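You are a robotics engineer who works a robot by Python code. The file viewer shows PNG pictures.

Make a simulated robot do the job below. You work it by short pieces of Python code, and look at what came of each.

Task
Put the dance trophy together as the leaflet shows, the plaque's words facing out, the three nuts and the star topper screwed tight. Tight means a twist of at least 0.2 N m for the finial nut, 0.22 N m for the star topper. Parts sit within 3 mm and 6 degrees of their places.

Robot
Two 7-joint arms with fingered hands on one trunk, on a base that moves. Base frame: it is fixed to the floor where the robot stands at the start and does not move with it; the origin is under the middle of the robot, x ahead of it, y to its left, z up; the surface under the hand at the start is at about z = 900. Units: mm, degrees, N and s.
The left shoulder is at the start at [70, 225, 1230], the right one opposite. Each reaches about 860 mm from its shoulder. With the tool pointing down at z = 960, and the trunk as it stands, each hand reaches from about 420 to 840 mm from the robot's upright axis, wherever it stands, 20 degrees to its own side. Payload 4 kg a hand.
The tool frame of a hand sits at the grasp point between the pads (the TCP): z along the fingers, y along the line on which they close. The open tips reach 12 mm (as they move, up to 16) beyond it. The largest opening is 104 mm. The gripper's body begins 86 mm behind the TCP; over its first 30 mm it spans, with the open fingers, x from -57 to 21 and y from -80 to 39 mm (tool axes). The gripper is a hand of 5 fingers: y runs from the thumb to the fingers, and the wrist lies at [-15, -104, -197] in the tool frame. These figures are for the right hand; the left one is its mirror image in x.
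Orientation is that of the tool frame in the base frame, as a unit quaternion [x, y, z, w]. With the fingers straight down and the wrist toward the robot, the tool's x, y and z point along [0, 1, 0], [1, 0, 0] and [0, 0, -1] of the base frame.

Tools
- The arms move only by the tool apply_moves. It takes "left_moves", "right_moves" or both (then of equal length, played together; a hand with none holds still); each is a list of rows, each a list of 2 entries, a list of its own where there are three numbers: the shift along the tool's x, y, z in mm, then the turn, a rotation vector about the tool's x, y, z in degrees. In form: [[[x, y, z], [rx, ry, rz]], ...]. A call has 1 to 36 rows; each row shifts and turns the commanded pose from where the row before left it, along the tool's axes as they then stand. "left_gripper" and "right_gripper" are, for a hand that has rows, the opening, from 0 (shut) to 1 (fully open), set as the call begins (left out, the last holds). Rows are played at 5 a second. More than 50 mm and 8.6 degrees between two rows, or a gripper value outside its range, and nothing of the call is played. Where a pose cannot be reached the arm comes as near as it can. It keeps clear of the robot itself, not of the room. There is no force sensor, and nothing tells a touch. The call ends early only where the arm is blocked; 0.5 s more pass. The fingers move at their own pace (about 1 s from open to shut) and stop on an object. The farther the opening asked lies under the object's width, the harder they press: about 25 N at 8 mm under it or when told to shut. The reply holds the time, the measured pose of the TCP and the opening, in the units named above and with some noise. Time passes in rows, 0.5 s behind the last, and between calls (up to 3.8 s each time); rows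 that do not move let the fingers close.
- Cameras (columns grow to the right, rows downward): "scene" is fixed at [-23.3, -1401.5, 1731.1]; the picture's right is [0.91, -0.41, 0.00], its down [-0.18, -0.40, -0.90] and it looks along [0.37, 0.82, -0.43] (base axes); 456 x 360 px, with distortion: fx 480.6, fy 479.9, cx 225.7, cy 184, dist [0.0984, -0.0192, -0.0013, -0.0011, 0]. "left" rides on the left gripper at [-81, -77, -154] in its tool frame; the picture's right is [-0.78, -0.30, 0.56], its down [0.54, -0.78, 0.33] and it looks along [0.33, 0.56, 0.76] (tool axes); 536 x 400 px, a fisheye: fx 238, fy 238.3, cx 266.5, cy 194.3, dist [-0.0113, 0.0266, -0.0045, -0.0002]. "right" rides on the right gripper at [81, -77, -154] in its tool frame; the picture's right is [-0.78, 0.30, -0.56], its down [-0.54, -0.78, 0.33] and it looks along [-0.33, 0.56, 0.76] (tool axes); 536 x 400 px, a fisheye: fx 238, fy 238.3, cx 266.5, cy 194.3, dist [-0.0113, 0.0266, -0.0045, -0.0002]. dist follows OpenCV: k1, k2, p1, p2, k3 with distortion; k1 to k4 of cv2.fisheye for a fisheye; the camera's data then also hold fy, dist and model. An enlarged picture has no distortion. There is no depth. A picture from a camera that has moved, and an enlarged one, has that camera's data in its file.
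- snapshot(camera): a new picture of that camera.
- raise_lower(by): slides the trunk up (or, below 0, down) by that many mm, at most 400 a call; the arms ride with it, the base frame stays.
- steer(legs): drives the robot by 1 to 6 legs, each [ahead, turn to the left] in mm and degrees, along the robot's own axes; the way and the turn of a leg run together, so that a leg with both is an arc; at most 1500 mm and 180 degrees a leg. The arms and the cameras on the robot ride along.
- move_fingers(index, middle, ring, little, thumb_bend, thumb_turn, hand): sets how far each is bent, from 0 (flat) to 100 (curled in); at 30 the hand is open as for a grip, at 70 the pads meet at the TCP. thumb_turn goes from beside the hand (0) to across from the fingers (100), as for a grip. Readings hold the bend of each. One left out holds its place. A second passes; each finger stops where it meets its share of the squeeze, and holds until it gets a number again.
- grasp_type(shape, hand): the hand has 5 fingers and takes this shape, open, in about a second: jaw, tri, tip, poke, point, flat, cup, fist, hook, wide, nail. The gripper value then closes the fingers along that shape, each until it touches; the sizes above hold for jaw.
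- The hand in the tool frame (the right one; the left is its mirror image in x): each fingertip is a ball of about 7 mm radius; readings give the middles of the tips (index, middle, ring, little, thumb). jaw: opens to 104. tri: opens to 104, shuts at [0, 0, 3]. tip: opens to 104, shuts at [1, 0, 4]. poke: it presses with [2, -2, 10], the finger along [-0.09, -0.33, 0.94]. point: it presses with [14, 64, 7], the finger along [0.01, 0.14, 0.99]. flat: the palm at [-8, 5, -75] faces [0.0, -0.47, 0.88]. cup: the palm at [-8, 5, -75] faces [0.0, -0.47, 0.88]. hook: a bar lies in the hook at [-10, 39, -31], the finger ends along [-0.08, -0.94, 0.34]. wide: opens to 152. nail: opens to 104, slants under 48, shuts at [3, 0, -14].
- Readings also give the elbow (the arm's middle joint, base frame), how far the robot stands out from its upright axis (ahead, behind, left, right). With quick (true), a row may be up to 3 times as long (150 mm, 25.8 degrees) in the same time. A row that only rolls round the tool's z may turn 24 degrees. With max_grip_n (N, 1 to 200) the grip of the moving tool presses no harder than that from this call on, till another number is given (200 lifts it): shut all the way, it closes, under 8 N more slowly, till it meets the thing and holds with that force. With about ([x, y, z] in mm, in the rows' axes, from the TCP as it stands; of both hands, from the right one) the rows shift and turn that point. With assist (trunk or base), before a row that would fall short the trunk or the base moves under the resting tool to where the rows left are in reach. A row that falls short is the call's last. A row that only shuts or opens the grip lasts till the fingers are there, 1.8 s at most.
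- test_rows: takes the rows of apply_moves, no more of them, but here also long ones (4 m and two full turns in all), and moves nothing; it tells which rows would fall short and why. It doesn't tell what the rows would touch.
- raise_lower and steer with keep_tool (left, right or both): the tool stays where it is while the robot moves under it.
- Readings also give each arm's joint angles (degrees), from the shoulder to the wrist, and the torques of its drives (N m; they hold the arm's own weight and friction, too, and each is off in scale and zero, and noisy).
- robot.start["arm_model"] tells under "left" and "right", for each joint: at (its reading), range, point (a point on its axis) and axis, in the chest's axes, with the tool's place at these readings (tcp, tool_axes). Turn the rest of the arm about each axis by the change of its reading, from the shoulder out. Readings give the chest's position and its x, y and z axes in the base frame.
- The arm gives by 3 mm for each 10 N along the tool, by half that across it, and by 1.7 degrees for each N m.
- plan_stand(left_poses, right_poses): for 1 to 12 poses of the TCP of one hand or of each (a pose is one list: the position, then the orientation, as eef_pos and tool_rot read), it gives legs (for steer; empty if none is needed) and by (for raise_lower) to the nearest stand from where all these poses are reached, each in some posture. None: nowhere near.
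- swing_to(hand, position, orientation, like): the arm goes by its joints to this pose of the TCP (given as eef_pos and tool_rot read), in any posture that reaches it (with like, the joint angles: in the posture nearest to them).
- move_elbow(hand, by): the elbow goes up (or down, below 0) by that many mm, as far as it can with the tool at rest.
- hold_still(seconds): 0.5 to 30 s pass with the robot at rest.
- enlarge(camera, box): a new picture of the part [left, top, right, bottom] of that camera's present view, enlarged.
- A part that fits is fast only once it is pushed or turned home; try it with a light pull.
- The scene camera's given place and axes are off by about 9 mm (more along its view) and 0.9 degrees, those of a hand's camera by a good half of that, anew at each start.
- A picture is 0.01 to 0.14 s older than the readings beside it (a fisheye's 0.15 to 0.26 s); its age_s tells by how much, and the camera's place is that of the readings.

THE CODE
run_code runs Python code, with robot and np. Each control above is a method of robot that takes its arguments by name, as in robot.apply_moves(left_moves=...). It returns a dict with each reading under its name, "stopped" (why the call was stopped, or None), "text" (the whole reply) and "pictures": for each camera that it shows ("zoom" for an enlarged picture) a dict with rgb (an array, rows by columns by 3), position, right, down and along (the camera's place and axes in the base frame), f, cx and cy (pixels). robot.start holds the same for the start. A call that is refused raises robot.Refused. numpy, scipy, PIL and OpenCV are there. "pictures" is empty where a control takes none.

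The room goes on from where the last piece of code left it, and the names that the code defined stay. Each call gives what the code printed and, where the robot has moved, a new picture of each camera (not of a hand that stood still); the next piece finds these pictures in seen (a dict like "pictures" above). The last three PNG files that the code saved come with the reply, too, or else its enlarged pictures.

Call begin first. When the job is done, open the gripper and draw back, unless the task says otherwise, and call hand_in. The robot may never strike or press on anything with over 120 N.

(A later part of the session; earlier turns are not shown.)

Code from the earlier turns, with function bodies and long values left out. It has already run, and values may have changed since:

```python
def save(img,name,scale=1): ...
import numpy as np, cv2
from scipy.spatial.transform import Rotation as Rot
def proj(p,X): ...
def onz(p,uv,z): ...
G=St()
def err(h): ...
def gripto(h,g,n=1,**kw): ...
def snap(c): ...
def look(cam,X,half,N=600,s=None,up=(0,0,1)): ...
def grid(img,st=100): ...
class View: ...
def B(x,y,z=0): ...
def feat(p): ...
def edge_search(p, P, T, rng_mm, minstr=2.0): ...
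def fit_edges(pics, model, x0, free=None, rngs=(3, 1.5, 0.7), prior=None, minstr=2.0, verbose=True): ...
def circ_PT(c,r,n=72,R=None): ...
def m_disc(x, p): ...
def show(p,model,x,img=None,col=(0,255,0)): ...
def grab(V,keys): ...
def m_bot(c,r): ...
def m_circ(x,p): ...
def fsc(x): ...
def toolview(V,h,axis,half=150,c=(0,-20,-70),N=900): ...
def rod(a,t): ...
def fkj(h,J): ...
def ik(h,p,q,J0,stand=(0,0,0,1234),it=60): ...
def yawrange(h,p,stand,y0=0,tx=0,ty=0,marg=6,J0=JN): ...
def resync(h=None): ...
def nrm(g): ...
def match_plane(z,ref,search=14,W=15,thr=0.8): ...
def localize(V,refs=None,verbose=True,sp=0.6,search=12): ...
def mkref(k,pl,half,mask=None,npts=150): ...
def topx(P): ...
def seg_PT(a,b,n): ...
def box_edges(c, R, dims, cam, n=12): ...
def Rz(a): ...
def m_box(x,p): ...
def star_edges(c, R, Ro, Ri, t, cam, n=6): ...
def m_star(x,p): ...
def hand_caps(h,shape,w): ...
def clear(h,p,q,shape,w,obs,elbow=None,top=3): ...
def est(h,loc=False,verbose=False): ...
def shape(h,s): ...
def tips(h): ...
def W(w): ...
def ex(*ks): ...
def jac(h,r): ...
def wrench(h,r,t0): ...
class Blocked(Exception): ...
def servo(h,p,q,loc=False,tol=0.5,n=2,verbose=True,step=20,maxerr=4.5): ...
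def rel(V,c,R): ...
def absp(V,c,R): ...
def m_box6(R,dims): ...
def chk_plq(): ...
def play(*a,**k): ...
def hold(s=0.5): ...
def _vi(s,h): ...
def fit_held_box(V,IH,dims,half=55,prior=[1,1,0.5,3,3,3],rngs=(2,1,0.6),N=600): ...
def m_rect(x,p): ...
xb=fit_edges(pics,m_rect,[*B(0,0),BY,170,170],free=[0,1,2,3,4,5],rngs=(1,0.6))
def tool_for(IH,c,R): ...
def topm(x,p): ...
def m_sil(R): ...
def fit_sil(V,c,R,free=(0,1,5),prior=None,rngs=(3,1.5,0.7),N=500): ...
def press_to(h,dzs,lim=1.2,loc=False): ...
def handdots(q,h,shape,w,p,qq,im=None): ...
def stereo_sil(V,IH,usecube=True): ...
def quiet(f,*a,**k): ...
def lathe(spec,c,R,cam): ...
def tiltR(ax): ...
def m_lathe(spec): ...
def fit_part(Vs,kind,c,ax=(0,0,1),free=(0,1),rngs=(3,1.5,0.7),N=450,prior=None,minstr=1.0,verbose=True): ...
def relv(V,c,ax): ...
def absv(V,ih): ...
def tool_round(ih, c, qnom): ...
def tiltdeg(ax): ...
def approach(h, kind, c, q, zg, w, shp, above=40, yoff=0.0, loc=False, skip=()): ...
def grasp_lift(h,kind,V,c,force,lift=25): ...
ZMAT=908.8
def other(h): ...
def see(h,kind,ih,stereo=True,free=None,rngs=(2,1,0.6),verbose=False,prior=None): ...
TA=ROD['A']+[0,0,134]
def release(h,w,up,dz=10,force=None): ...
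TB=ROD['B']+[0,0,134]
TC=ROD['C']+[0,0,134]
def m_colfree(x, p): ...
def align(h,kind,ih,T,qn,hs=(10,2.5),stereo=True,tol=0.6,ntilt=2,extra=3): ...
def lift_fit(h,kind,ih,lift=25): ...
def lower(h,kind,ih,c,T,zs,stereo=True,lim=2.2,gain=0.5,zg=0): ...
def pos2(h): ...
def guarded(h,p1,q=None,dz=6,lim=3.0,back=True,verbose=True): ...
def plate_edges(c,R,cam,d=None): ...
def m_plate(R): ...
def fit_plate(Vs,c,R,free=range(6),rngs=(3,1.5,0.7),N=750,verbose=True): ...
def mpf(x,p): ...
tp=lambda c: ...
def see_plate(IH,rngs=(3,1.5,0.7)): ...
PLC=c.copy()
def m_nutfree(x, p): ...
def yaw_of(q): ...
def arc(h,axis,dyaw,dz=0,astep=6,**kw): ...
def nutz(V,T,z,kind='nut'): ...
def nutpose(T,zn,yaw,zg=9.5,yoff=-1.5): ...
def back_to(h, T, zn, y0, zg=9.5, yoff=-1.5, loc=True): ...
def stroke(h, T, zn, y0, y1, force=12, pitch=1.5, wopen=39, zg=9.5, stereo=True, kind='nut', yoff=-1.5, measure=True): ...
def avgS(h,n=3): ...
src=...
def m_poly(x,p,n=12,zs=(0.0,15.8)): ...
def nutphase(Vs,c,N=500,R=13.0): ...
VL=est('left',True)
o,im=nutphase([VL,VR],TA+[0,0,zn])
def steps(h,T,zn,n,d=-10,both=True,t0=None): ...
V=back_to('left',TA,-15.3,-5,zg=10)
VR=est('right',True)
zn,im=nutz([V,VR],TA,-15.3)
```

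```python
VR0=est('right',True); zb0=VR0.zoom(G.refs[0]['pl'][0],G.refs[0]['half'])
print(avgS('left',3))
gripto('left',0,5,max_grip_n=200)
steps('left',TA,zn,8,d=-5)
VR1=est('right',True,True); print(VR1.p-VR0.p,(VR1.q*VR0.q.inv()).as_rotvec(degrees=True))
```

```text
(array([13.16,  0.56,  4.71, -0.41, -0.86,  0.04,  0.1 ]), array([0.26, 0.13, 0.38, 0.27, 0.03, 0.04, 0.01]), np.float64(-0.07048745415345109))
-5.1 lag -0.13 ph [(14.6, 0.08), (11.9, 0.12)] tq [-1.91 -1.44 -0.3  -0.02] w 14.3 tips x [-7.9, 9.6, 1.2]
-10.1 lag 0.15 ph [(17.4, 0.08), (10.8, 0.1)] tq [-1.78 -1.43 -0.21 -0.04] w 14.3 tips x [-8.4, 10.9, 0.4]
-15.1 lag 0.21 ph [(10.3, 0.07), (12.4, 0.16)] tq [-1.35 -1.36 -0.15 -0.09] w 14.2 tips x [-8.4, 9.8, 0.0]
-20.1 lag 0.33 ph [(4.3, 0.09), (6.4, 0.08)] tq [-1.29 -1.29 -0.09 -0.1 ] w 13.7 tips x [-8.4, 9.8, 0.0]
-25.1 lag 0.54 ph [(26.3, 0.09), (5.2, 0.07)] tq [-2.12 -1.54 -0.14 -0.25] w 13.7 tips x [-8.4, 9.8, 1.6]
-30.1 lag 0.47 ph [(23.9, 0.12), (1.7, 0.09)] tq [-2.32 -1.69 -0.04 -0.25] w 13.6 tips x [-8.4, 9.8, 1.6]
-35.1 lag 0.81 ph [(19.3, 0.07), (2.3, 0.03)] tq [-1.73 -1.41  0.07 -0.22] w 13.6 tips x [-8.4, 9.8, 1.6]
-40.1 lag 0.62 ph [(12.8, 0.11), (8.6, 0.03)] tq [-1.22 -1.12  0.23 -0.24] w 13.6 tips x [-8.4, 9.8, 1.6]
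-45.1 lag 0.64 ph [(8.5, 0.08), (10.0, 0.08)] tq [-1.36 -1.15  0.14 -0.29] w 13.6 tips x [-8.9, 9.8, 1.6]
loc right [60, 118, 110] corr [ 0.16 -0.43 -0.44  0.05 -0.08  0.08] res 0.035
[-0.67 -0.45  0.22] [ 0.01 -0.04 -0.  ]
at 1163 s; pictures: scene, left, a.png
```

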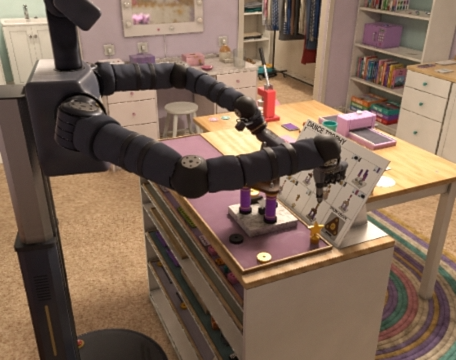

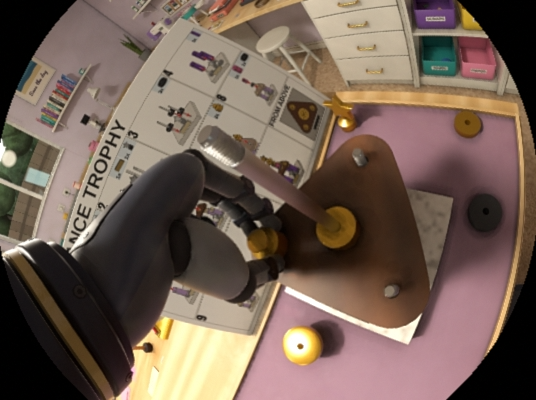

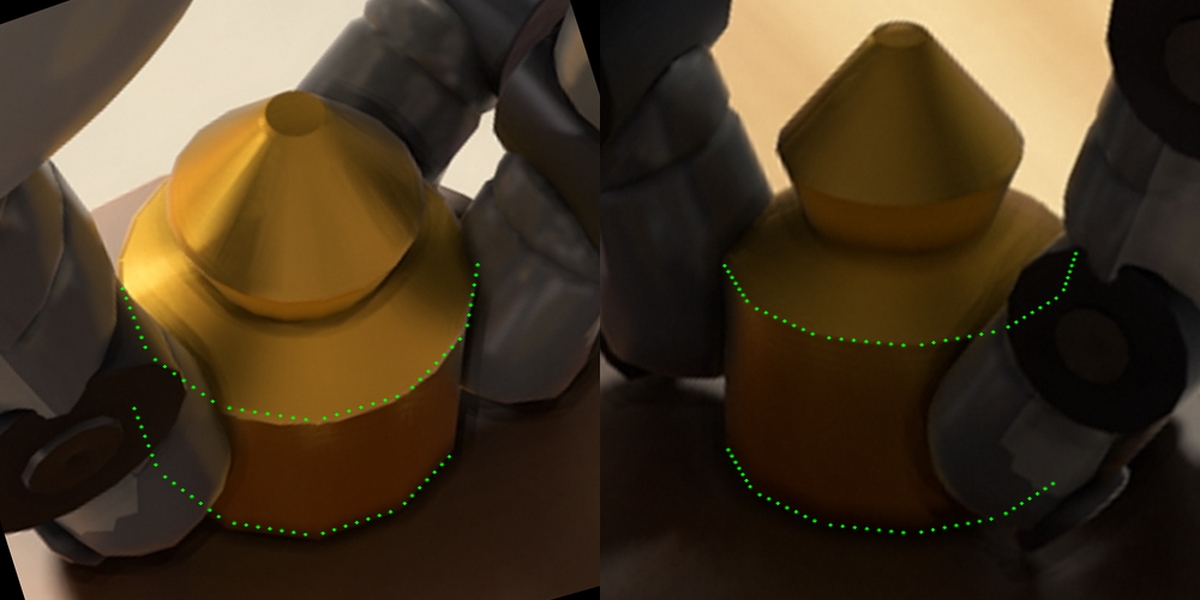

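```python
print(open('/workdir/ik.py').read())
def loaded(h,n=6,nv=2):
    tq,sd,ye=avgS(h,n); Vs=[est(h,True) for i in range(nv)]
    return tq,np.mean([V.p for V in Vs],0),Rot.concatenate([V.q for V in Vs]).mean()
def twist(h,wopen=39):
    a=loaded(h); gripto(h,W(wopen),3); b=loaded(h)
    S=dict(G.S); S[h+'_joint torques']=a[0]; w=wrench(h,S,b[0])
    dr=(a[2]*b[2].inv()).as_rotvec(degrees=True)
    print('dtq',a[0]-b[0],'wrench',w,'dp',a[1]-b[1],'drot',dr,'-> twist by give',round(dr[2]/1.7,2))
    return a,b
tw=twist('left')
V=est('left',True); VR=est('right',True); o,im=nutphase([V,VR],TA+[0,0,zn]); print(o, nutz([V,VR],TA,zn)[0]); save(im,'a.png',1.2)
```

```text
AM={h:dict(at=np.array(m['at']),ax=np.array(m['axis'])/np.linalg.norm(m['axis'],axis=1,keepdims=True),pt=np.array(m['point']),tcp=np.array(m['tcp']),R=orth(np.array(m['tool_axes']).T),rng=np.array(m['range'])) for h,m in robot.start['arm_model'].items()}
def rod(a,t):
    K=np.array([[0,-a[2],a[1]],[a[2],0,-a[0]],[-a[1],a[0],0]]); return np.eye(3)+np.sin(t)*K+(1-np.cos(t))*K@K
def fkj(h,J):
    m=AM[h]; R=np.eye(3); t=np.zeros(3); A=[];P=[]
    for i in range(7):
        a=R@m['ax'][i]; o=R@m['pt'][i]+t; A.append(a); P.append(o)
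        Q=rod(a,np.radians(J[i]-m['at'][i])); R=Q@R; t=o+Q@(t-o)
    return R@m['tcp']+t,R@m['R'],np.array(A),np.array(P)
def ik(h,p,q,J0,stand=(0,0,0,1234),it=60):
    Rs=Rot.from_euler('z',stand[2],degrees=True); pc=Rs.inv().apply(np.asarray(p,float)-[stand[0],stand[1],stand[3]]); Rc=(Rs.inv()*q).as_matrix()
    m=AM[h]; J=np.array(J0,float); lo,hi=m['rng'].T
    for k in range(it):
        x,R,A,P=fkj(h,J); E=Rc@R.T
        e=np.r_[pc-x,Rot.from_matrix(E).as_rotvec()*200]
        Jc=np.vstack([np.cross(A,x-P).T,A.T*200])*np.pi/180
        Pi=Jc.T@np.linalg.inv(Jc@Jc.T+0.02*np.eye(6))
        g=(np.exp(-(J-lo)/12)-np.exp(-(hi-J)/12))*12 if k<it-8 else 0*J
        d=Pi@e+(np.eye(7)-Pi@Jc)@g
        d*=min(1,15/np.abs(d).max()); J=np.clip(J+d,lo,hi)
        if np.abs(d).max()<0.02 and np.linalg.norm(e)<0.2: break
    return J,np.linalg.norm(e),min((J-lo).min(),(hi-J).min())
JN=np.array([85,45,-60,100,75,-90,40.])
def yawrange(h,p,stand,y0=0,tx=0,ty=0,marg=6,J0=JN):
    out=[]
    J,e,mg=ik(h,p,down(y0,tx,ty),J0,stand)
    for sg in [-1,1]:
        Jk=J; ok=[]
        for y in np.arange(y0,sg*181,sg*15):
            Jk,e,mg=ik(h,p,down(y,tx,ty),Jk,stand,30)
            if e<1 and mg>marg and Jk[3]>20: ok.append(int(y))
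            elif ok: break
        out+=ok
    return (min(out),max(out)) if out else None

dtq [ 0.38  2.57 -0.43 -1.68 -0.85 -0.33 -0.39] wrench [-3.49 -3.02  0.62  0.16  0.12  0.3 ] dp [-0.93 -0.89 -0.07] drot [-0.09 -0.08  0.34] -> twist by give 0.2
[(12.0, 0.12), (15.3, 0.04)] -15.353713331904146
at 1171 s; pictures: scene, left, a.png
```

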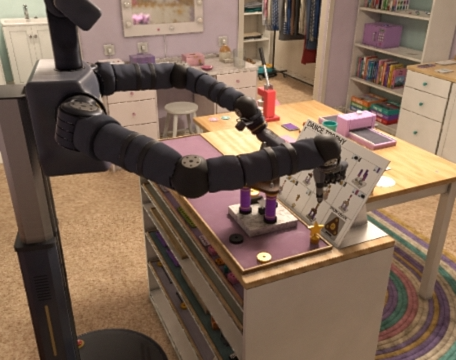

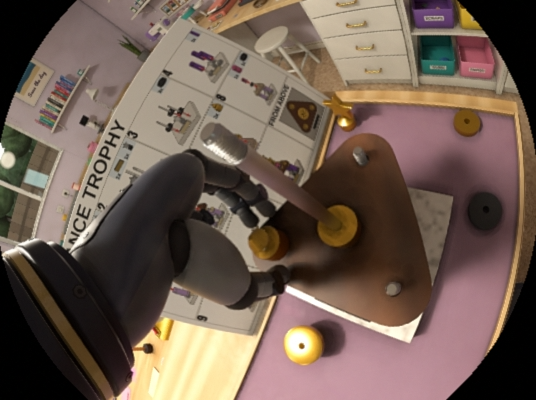

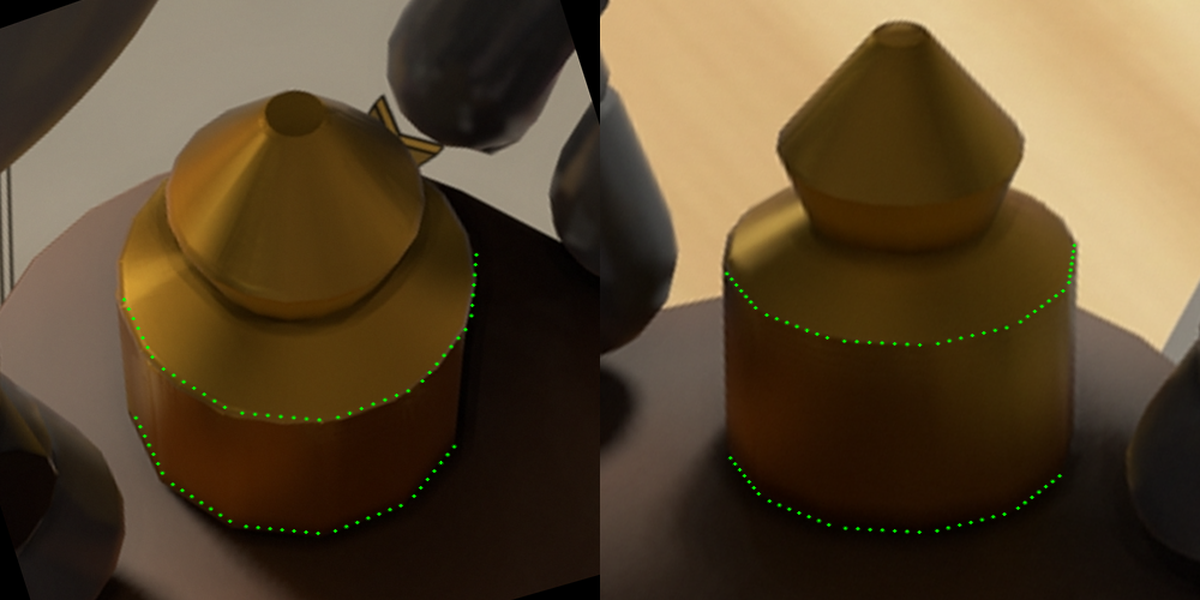

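```python
V=back_to('left',TA,zn,-15,zg=10)
gripto('left',0,5,max_grip_n=200)
steps('left',TA,zn,6,d=-5,both=False)
tw=twist('left')
V=est('left',True); VR=est('right',True,True); o,im=nutphase([V,VR],TA+[0,0,zn]); print(o, nutz([V,VR],TA,zn)[0]); save(im,'a.png',1.2)
```

```text
-15.2 lag -0.01 ph [(13.5, 0.08)] tq [-0.56 -0.86 -0.14 -0.03] w 14.3 tips x [-10.5, 10.6, -0.3]
-20.2 lag 0.08 ph [(6.6, 0.06)] tq [-0.78 -0.82 -0.18 -0.1 ] w 14.2 tips x [-6.7, 10.2, -1.5]
-25.2 lag 0.66 ph [(1.1, 0.01)] tq [ 0.77 -0.51  0.31  0.02] w 12.9 tips x [-8.0, 8.7, 1.8]
-30.2 lag 0.63 ph [(14.5, 0.05)] tq [1.69 0.04 0.6  0.15] w 12.4 tips x [-12.8, 8.7, 0.9]
-35.2 lag 0.46 ph [(10.1, 0.09)] tq [ 1.46 -0.18  0.94  0.23] w 11.5 tips x [-13.6, 9.0, -1.5]
-40.2 lag 0.65 ph [(8.9, 0.09)] tq [1.58 0.04 0.73 0.23] w 11.5 tips x [-10.4, 9.0, -0.8]
-45.2 lag 0.47 ph [(11.5, 0.08)] tq [2.35 0.46 0.5  0.18] w 11.6 tips x [-10.3, 10.4, -1.9]
dtq [-0.85 -1.63 -0.28  1.31  0.66  0.09  0.04] wrench [ 2.42  1.19  0.39 -0.06 -0.2   0.12] dp [0.6  0.23 0.23] drot [-0.   -0.25  0.32] -> twist by give 0.19
loc right [57, 111, 111] corr [ 0.7  -0.84  0.04 -0.03  0.01  0.08] res 0.054
[(10.8, 0.1), (15.3, 0.07)] -15.3242289677587
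at 1195 s; pictures: scene, a.png
```

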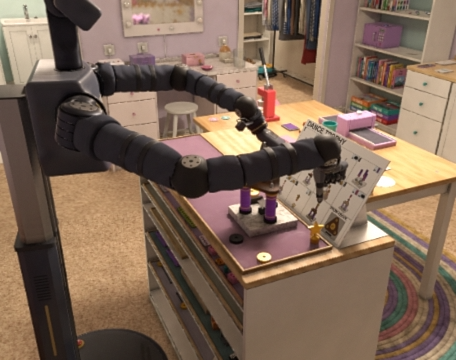

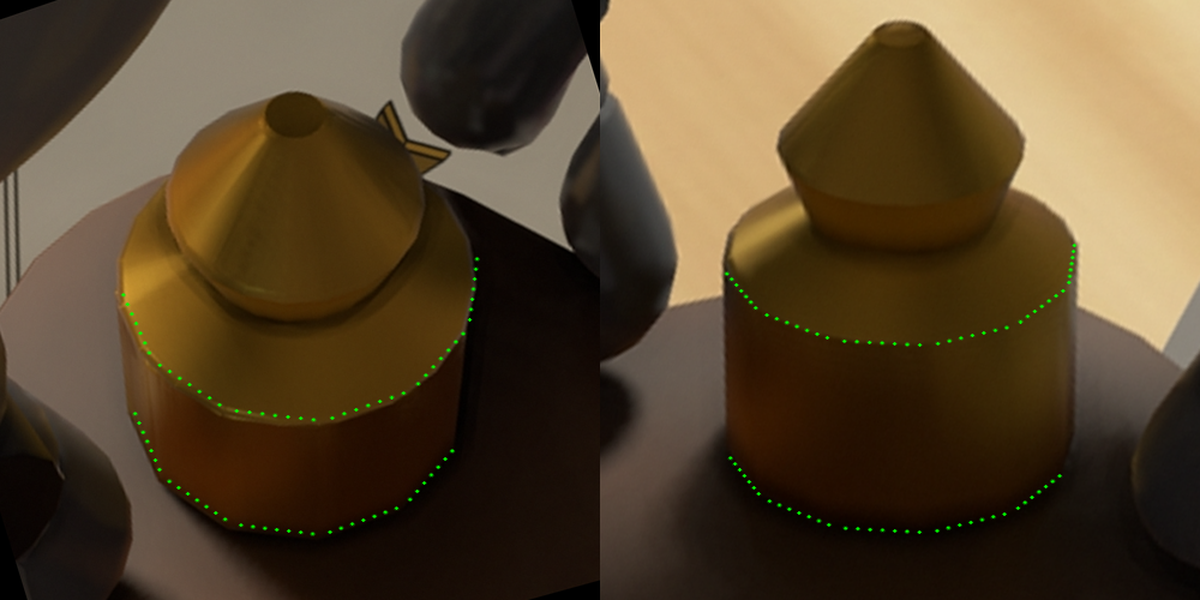

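```python
def ph_now(h,T,zn,stereo=True):
    Vs=[est(h,True)]+([est(other(h),True)] if stereo else [])
    o,im=nutphase(Vs,T+[0,0,zn]); return o,np.hstack([V.look(T+[0,0,zn+12],20,400)['rgb'] for V in Vs])
def tighten(h,T,zn,y0,d=-20,zg=10,stereo=True,yoff=-1.5,wopen=39):
    gripto(h,0,5,max_grip_n=200); w0=G.S[h+'_gripper_width']; V0=est(h,True); l0=yaw_of(V0.q)-yaw_of(G.cmd[h][1])
    arc(h,T[:2],d,astep=5); e=err(h)[1][2]; V1=est(h,True); l1=yaw_of(V1.q)-yaw_of(G.cmd[h][1]); w1=G.S[h+'_gripper_width']; dp=V1.p-G.cmd[h][0]
    gripto(h,W(wopen),3); V2=est(h,True); l2=yaw_of(V2.q)-yaw_of(G.cmd[h][1])
    back_to(h,T,zn,y0,zg,yoff); o,im=ph_now(h,T,zn,stereo)
    print('lag before %.2f loaded %.2f (reading %.2f) released %.2f'%(l0,l1,e,l2),'dp',dp,'w',w0,w1,'phase',o)
    return im
back_to('left',TA,zn,-15,zg=10); o,im=ph_now('left',TA,zn); print(o); ims=[im]
for i in range(3): ims.append(tighten('left',TA,zn,-15))
save(np.hstack([np.vstack(ims[:2]),np.vstack(ims[2:])]),'a.png')
```

```text
[(9.6, 0.1), (15.2, 0.05)]
lag before 0.03 loaded 0.58 (reading 0.49) released 0.33 dp [-0.1  -0.02 -0.02] w 12.8 10.7 phase [(11.0, 0.03), (2.4, 0.08)]
lag before -0.05 loaded 0.05 (reading -0.10) released -0.15 dp [-0.21  0.32 -0.15] w 13.4 13.3 phase [(27.3, 0.04), (2.1, 0.1)]
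lag before 0.02 loaded 0.12 (reading 0.07) released -0.06 dp [-0.49 -0.27 -0.37] w 14.1 13.0 phase [(27.0, 0.11), (26.9, 0.12)]
at 1229 s; pictures: scene, left, a.png
```

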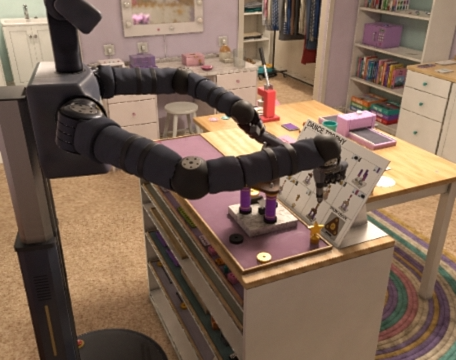

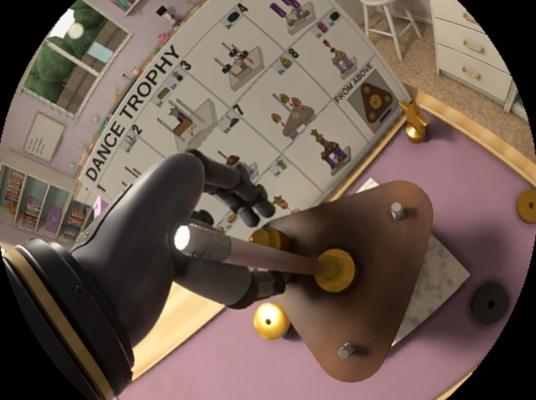

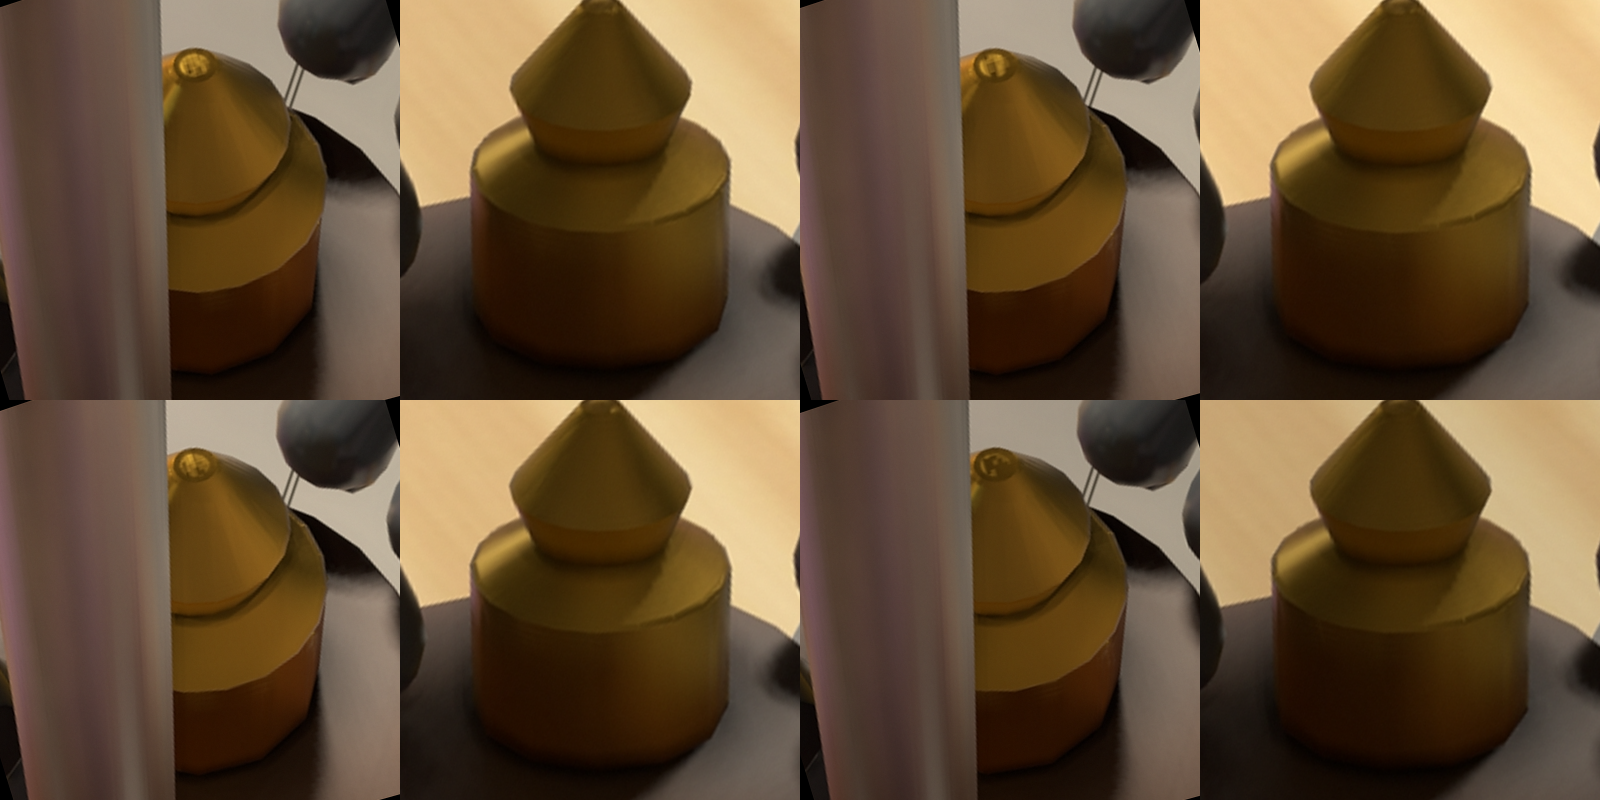

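```python
src='''
def wmom(h,S,tq=None):
    J=S[h+'_joint angles']; x,R,A,P=fkj(h,J); tq=np.array(S[h+'_joint torques']) if tq is None else tq
    # moment that the drives put out at the wrist, in tool axes
    M=np.linalg.solve(A[4:7],tq[4:7]); Mt=R.T@M
    u=np.array([15 if h=='right' else -15,104,200.]); u/=np.linalg.norm(u)
    return Mt@u/u[2],Mt,np.linalg.cond(A[4:7])
def sweep(h,T,n,d):
    out=[]
    for i in range(n):
        arc(h,T[:2],d); m,Mt,cd=wmom(h,G.S); out.append([yaw_of(G.cmd[h][1]),m,err(h)[1][2],G.S[h+'_gripper_width'],*Mt,cd])
    return np.array(out)
'''
open('/workdir/screw.py','a').write(src); exec(src)
x,R,A,P=fkj('left',G.S['left_joint angles']); print((R.T@(P-x).T).T, (R.T@A.T).T)
back_to('left',TA,zn,-8,zg=10)
o1=sweep('left',TA,12,-5)
back_to('left',TA,zn,-8,zg=10); p0,im0=ph_now('left',TA,zn)
gripto('left',0,5,max_grip_n=200)
o2_=sweep('left',TA,12,-5)
hs=[]
for i in range(6): hold(0.5); hs.append(wmom('left',G.S)[0])
gripto('left',W(39),3); hs2=[]
for i in range(4): hold(0.5); hs2.append(wmom('left',G.S)[0])
print(o1); print(o2_); print('twist',o2_[:,1]-o1[:,1]); print(np.array(hs),np.array(hs2))
back_to('left',TA,zn,-8,zg=10); p1,im1=ph_now('left',TA,zn); print(p0,p1); save(np.vstack([im0,im1]),'a.png',1.4)
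```

```text
[[ 147.92 -582.22 -249.04]
 [ 217.65 -588.35 -248.81]
 [ 242.   -492.53 -243.86]
 [ 279.36 -264.14 -230.57]
 [ 201.13 -200.95 -219.54]
 [  15.   -104.42 -197.3 ]
 [  15.03  -71.31 -153.4 ]] [[-1.    0.09 -0.  ]
 [ 0.01  0.05 -1.  ]
 [-0.25 -0.97 -0.05]
 [ 0.08 -0.07  0.99]
 [ 0.88 -0.46 -0.11]
 [-0.32 -0.76  0.57]
 [ 0.   -0.6  -0.8 ]]
[[-12.97   0.01   0.38  38.8   -0.83   0.01  -0.05   1.43]
 [-17.97  -0.04   0.15  38.8   -0.96  -0.07  -0.08   1.52]
 [-22.97  -0.17   0.22  38.8   -0.92   0.    -0.24   1.61]
 [-27.97   0.08   0.23  38.8   -0.75   0.02   0.01   1.7 ]
 [-32.97   0.01   0.3   38.8   -0.69  -0.02  -0.03   1.8 ]
 [-37.97  -0.15   0.28  38.8   -0.71   0.09  -0.25   1.95]
 [-42.97  -0.02  -0.    38.8   -0.67  -0.03  -0.05   2.05]
 [-47.97   0.05   0.16  38.8   -0.55  -0.1    0.07   2.13]
 [-52.97  -0.06   0.16  38.8   -0.61  -0.09  -0.06   2.17]
 [-57.97  -0.03  -0.13  38.8   -0.45  -0.17   0.03   2.19]
 [-62.97   0.01   0.04  38.8   -0.54  -0.26   0.11   2.17]
 [-67.97   0.01   0.34  38.8   -0.52  -0.32   0.14   2.12]]
[[-13.24  -0.14   0.33  14.1   -1.69   0.13  -0.34   1.42]
 [-18.24   0.11   0.68  13.8   -1.73   0.03  -0.03   1.51]
 [-23.24  -0.07   0.65  13.1   -1.27  -0.46   0.07   1.59]
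 [-28.24   0.08   0.76  13.4   -1.24  -0.11   0.04   1.68]
 [-33.24   0.07   0.88  13.1   -0.79  -0.57   0.3    1.77]
 [-38.24   0.01   0.81  13.1   -0.69  -0.75   0.35   1.87]
 [-43.24   0.03   0.89  13.1   -0.7   -0.71   0.35   1.95]
 [-48.24   0.28   0.95  13.2   -0.63  -0.8    0.65   2.04]
 [-53.24   0.09   0.33  10.8    0.82  -0.71   0.52   2.22]
 [-58.24   0.17  -0.18   2.     1.3   -0.2    0.38   2.22]
 [-63.24   0.02  -0.05   0.     0.86  -0.58   0.39   2.2 ]
 [-68.24   0.16   0.39   0.     0.9   -0.38   0.42   2.14]]
twist [-0.15  0.15  0.1   0.    0.06  0.17  0.05  0.23  0.15  0.2   0.01  0.15]
[0.11 0.12 0.27 0.1  0.17 0.24] [-0.09  0.08  0.25  0.3 ]
[(26.7, 0.13), (27.4, 0.13)] [(13.7, 0.04), (3.7, 0.07)]
at 1265 s; pictures: scene, right, left, a.png
```

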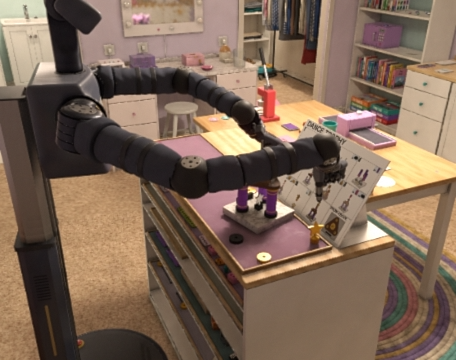

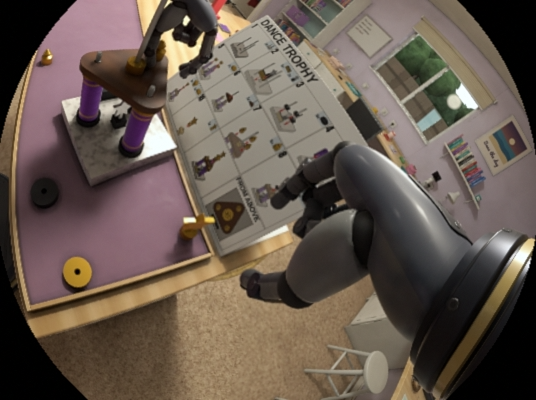

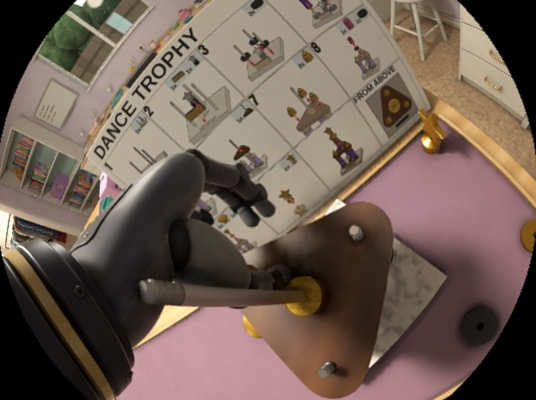

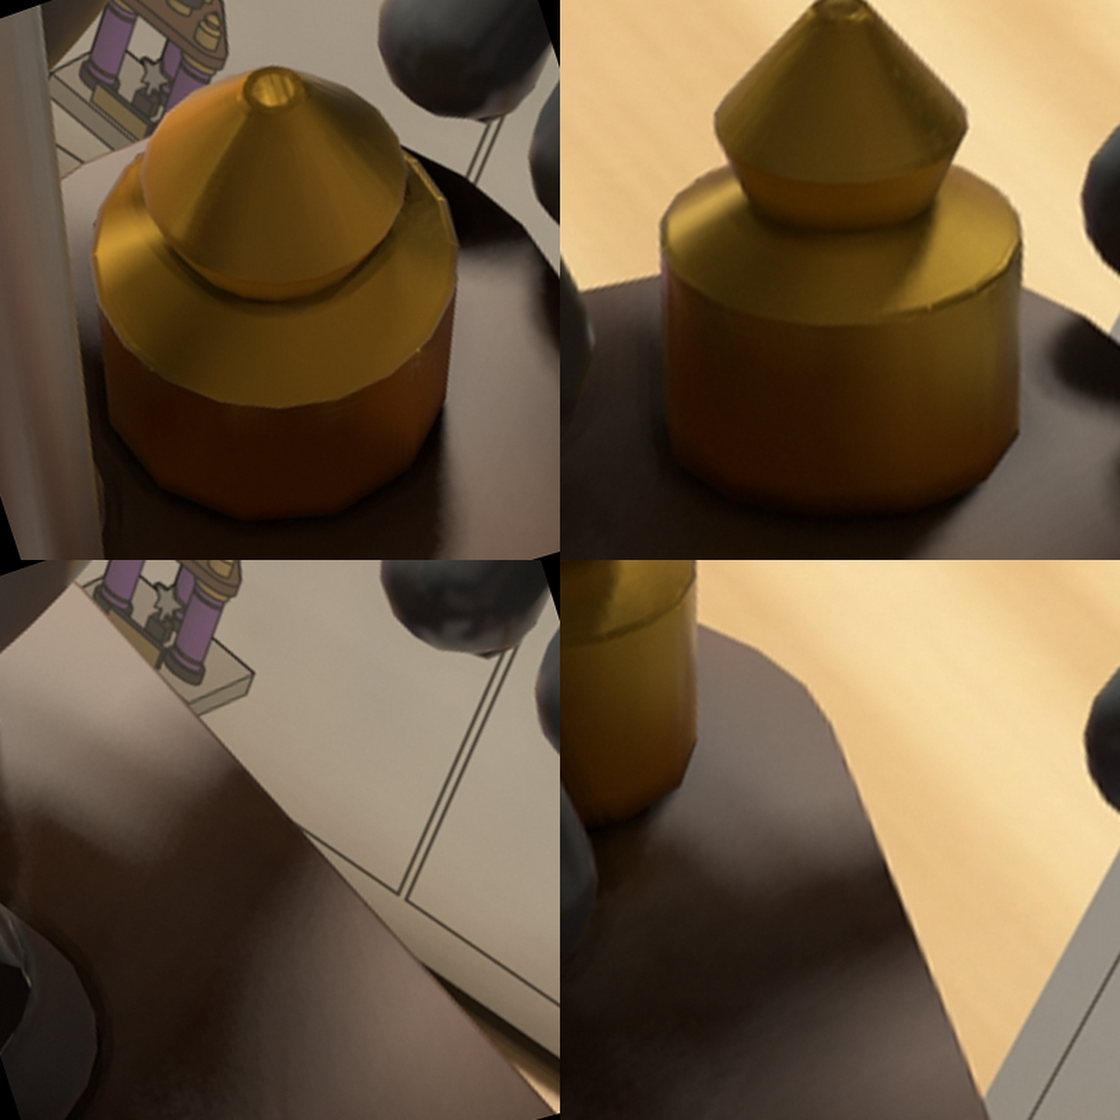

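```python
print([ (r['pl'][0], r['half'], len(r['pts']), list(r.keys())) for r in G.refs])
VL=View('left'); localize(VL,G.refs[1:]); VR=View('right'); localize(VR,G.refs[1:])
a=VL.look([650,-180,1050],120,700)['rgb']; b=VR.look([645,-180,1020],150,700)['rgb']
save(np.hstack([a,b]),'a.png')
c=look('scene',[640,-190,1030],200,700)['rgb']; save(c,'b.png')
print(VL.p,yaw_of(VL.q),G.cmd['left'][0]); tips('left'); print(xb)
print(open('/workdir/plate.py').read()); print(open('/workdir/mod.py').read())
```

```text
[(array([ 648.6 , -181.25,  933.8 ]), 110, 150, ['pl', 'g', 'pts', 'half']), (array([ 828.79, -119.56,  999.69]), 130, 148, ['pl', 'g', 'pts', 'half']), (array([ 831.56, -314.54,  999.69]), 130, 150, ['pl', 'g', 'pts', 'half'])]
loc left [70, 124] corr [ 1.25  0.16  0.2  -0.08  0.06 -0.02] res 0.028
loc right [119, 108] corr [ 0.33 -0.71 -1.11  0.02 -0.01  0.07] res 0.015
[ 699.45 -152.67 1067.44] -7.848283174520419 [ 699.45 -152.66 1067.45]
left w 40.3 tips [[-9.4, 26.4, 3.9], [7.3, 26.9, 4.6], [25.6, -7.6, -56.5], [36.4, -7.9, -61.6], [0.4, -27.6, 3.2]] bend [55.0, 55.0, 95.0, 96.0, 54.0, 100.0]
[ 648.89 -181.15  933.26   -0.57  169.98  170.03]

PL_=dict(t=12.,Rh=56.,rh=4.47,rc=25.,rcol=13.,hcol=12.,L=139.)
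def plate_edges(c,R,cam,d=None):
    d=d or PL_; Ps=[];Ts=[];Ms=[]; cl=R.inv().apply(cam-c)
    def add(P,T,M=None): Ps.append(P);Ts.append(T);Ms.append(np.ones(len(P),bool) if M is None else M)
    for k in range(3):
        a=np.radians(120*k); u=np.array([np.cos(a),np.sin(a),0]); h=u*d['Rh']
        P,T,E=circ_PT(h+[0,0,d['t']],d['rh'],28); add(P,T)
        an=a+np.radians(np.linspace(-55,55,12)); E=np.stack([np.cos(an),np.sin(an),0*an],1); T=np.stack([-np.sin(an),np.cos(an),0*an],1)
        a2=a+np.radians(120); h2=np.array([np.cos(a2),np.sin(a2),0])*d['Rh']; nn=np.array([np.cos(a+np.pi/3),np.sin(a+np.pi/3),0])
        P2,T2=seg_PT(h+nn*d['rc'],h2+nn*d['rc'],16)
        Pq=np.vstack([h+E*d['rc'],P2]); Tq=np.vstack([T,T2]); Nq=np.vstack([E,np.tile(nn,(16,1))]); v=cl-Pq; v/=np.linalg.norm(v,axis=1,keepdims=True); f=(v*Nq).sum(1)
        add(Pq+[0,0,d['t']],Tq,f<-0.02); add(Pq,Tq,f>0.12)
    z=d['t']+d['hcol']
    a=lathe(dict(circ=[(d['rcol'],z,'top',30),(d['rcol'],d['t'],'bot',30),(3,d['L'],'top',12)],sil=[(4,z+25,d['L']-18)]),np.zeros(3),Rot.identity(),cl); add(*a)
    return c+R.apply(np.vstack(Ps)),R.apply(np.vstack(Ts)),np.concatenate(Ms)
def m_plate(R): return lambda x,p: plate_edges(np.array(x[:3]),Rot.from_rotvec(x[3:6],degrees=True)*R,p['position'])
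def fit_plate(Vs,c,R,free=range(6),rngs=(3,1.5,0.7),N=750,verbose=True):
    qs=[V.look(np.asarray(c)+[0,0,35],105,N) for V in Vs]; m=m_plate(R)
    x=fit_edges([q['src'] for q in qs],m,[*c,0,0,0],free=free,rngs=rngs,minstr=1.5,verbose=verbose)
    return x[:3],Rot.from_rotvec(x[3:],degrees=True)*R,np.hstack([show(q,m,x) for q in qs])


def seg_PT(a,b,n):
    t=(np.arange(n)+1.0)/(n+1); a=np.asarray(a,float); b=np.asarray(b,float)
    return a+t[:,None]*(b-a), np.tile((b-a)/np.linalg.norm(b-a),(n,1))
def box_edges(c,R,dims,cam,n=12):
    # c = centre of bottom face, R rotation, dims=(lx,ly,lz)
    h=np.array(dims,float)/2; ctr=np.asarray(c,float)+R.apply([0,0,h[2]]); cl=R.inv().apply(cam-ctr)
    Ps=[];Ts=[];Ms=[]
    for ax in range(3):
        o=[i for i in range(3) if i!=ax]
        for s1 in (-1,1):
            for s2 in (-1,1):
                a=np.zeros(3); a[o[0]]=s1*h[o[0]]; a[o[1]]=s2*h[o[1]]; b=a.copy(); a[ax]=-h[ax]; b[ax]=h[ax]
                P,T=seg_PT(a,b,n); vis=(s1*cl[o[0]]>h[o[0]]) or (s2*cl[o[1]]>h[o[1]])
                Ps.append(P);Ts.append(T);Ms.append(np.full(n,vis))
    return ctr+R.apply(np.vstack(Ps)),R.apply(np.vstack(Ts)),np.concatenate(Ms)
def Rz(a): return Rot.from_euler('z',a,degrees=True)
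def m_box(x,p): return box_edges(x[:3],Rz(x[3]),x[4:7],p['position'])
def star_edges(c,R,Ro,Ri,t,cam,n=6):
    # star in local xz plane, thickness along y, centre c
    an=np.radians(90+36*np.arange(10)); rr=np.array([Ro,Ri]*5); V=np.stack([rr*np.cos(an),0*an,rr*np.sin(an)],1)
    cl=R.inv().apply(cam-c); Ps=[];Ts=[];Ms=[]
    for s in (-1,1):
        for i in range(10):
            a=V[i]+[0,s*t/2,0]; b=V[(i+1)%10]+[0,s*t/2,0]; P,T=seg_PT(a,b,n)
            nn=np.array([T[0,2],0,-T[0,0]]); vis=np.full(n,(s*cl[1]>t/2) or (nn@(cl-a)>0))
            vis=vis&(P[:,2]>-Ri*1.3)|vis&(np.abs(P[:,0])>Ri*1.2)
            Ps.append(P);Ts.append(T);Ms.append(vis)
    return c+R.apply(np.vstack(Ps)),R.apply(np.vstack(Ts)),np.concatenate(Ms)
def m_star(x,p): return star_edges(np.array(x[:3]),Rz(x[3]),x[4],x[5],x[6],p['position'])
at 1265 s; pictures: a.png, b.png
```

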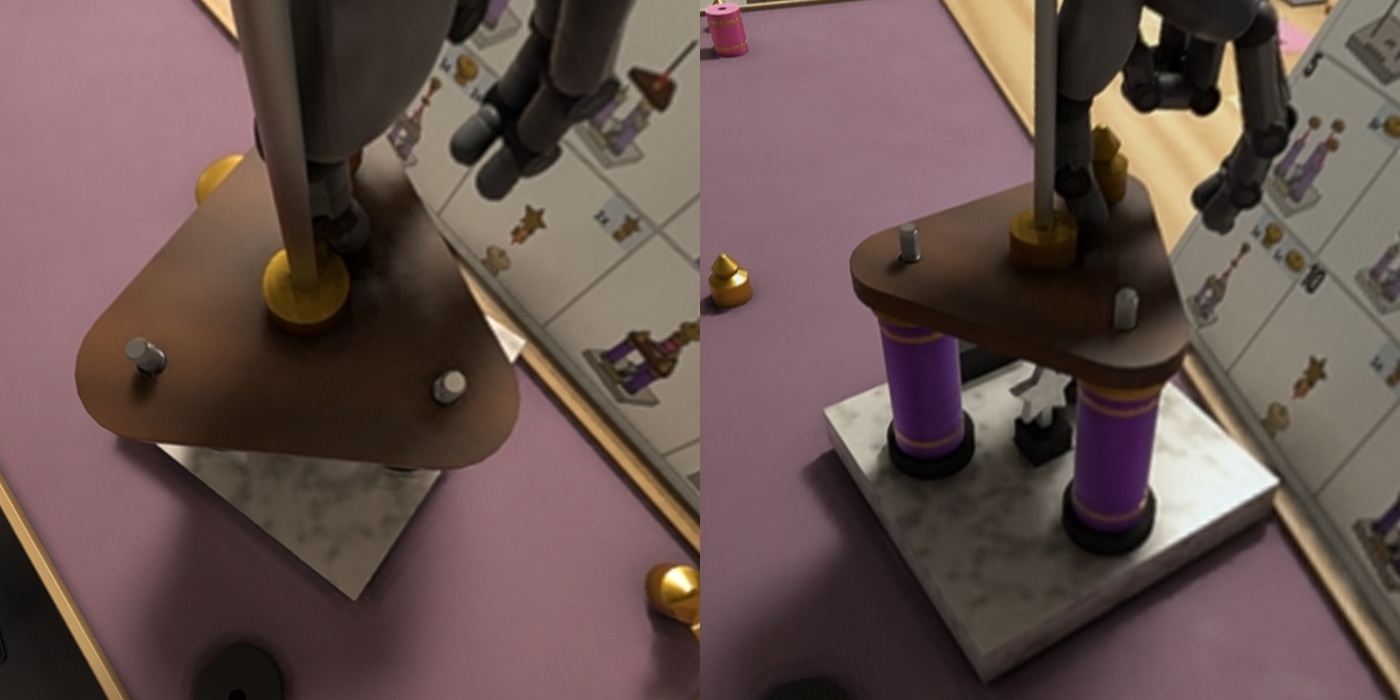

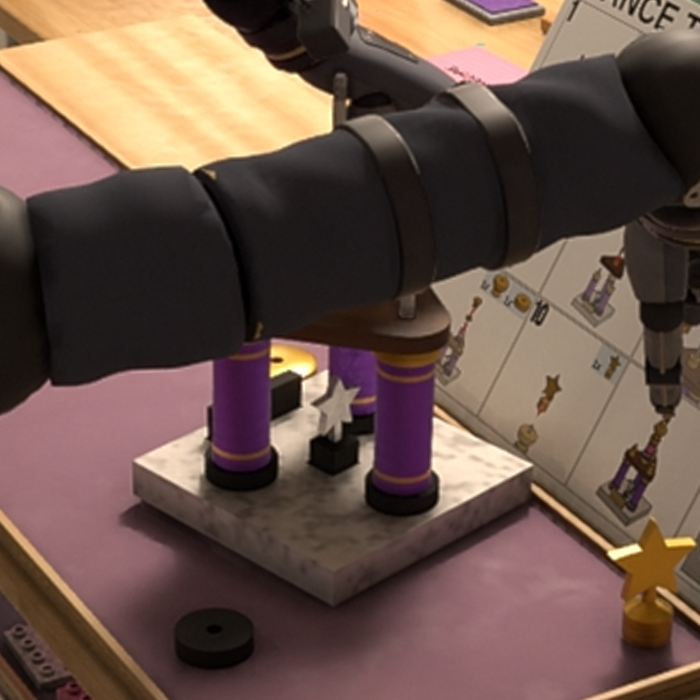

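```python
def m_base(x,p): return box_edges([x[0],x[1],ZMAT],Rz(x[2]),(170,170,24.5),p['position'],20)
zr=VR.look([645,-180,930],140,800); save(grid(zr['rgb']),'a.png')
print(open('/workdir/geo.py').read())
```

```text
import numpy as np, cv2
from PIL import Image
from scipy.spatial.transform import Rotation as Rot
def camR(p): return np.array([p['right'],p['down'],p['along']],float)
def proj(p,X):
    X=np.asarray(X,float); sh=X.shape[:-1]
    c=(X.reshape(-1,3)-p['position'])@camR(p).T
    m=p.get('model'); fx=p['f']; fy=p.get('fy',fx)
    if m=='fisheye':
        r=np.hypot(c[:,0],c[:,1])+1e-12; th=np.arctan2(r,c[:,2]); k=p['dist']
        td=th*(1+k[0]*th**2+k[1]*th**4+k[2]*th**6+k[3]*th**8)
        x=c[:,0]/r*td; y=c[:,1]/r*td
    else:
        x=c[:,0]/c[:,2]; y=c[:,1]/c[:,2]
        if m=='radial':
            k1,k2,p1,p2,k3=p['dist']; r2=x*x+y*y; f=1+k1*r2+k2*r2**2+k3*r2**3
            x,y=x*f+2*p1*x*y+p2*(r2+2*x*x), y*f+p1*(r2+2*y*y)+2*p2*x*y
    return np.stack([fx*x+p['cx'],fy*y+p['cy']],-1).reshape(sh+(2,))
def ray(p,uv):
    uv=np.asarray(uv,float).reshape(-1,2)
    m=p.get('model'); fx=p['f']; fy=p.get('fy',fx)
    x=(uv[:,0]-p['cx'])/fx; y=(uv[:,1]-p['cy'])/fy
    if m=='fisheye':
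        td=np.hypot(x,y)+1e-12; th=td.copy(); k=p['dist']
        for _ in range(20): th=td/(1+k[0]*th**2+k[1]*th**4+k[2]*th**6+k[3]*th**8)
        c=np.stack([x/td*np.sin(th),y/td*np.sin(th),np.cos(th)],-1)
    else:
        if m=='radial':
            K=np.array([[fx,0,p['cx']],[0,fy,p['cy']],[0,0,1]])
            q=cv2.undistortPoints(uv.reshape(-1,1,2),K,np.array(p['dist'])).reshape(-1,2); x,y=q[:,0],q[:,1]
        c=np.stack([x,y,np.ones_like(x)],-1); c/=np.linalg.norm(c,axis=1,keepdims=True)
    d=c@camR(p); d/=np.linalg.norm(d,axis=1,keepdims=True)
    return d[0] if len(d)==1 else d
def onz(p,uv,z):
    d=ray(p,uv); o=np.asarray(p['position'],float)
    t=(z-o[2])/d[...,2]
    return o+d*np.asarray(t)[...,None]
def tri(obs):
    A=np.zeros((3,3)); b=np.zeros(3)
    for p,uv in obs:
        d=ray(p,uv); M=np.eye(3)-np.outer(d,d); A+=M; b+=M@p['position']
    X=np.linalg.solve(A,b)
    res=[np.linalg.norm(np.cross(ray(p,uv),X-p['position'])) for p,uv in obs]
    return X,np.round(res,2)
at 1265 s; pictures: a.png
```

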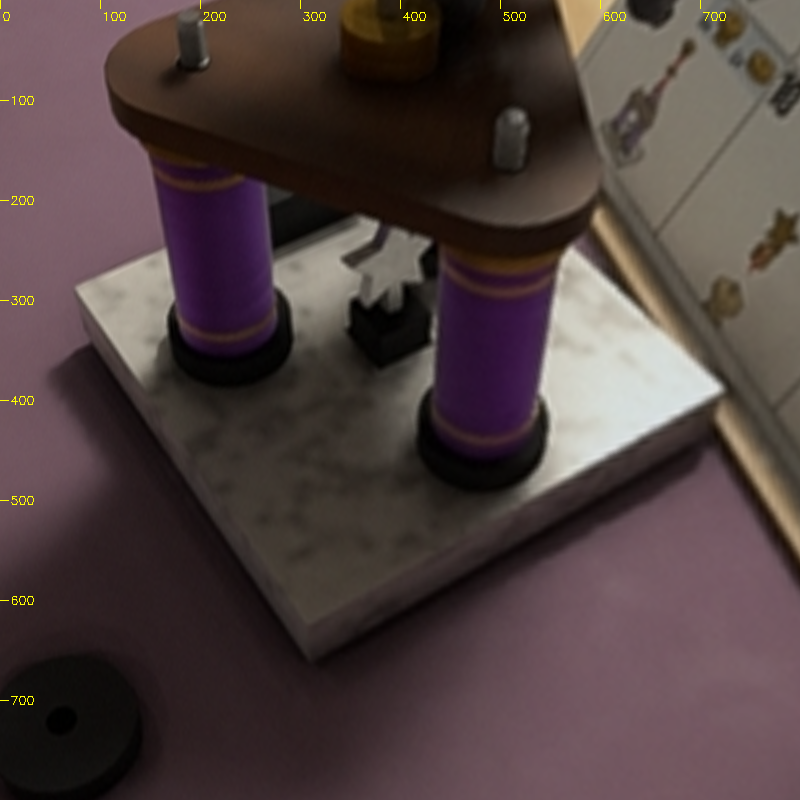

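```python
C=onz(zr,[[76,288],[307,628],[725,388]],933.3); print(C)
c=(C[0]+C[2])/2; d=C[2]-C[1]; ya=np.degrees(np.arctan2(d[1],d[0])); print(c,ya)
zl=VL.look([645,-180,930],140,800)
xn=fit_edges([zr['src']],m_base,[c[0],c[1],ya],rngs=(2,1,0.6))
save(np.hstack([show(zr,m_base,xn),show(zl,m_base,xn)]),'a.png')
XB0=np.array([648.89,-181.15,-0.57])
def moved(P,xn,x0=XB0):
    P=np.asarray(P,float); return Rz(xn[2]-x0[2]).apply(P-[x0[0],x0[1],0])+[xn[0],xn[1],0]
for n,P in [('A',TA),('B',TB),('C',TC),('ctr',[*PLC[:2],1181])]: print(n,moved(P,xn))
print('thumb',VL.p+VL.q.apply(G.S['left_fingertips'][4]))
print([ (np.array([xn[0],xn[1],0])+Rz(xn[2]).apply([sx*85,sy*85,0]))[:2] for sx in (-1,1) for sy in (-1,1)])
```

```text
[[ 543.61  -94.92  933.3 ]
 [ 591.82 -261.43  933.3 ]
 [ 754.65 -210.16  933.3 ]]
[ 649.13 -152.54  933.3 ] 17.47806923238919
fit [ 648.55 -152.1    16.57] n 146 inl 0.26 med 0.711
A [ 686.87 -111.67 1067.8 ]
B [ 593.85 -139.19 1067.8 ]
C [ 664.19 -205.98 1067.8 ]
ctr [ 647.99 -152.63 1181.  ]
thumb [ 672.11 -148.53 1064.64]
[array([ 591.33, -257.81]), array([542.84, -94.87]), array([ 754.26, -209.33]), array([705.78, -46.39])]
at 1265 s; pictures: a.png
```

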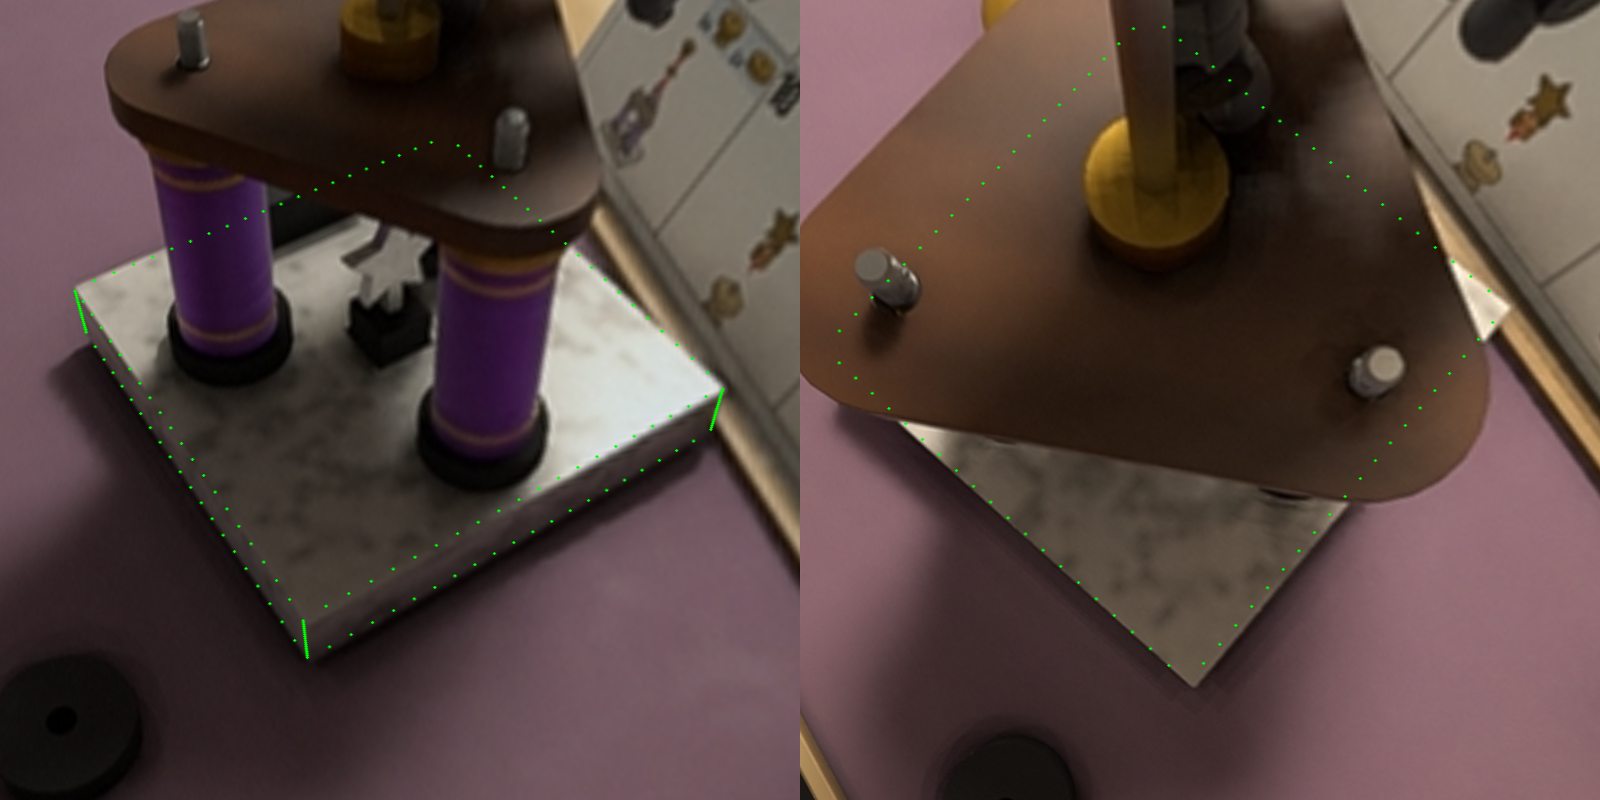

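```python
def m_base6(x,p): return box_edges(x[:3],Rot.from_rotvec([x[4],x[5],0],degrees=True)*Rz(x[3]),(170,170,24.5),p['position'],20)
x6=fit_edges([zr['src'],zl['src']],m_base6,[648.8,-152.5,ZMAT,17,0,0],rngs=(4,2,1,0.6))
aA=np.degrees(np.arctan2(TA[1]-PLC[1],TA[0]-PLC[0]))
cP,RP,im=fit_plate([VL,VR],[648,-152.6,1040.5],Rz(aA+17.1),rngs=(6,3,1.5,0.7))
print(cP,RP.as_euler('xyz',degrees=True),aA)
save(np.hstack([show(zr,m_base6,x6),show(zl,m_base6,x6)]),'a.png'); save(im,'b.png')
print(G.S['left_joint torques'],err('left'))
```

```text
fit [ 648.38 -154.39  910.86   16.92    0.4     0.99] n 215 inl 0.33 med 0.655
fit [ 648.76 -157.12 1041.93    1.14    0.58    1.09] n 467 inl 0.44 med 0.309
[ 648.76 -157.12 1041.93] [ 1.2  -0.44 47.54] 29.35295961112532
[10.13, -9.17, 3.66, 4.91, 0.46, 0.74, -0.11] (array([-0.95,  0.96, -0.65]), array([ 0.07, -0.07, -0.02]))
at 1265 s; pictures: a.png, b.png
```

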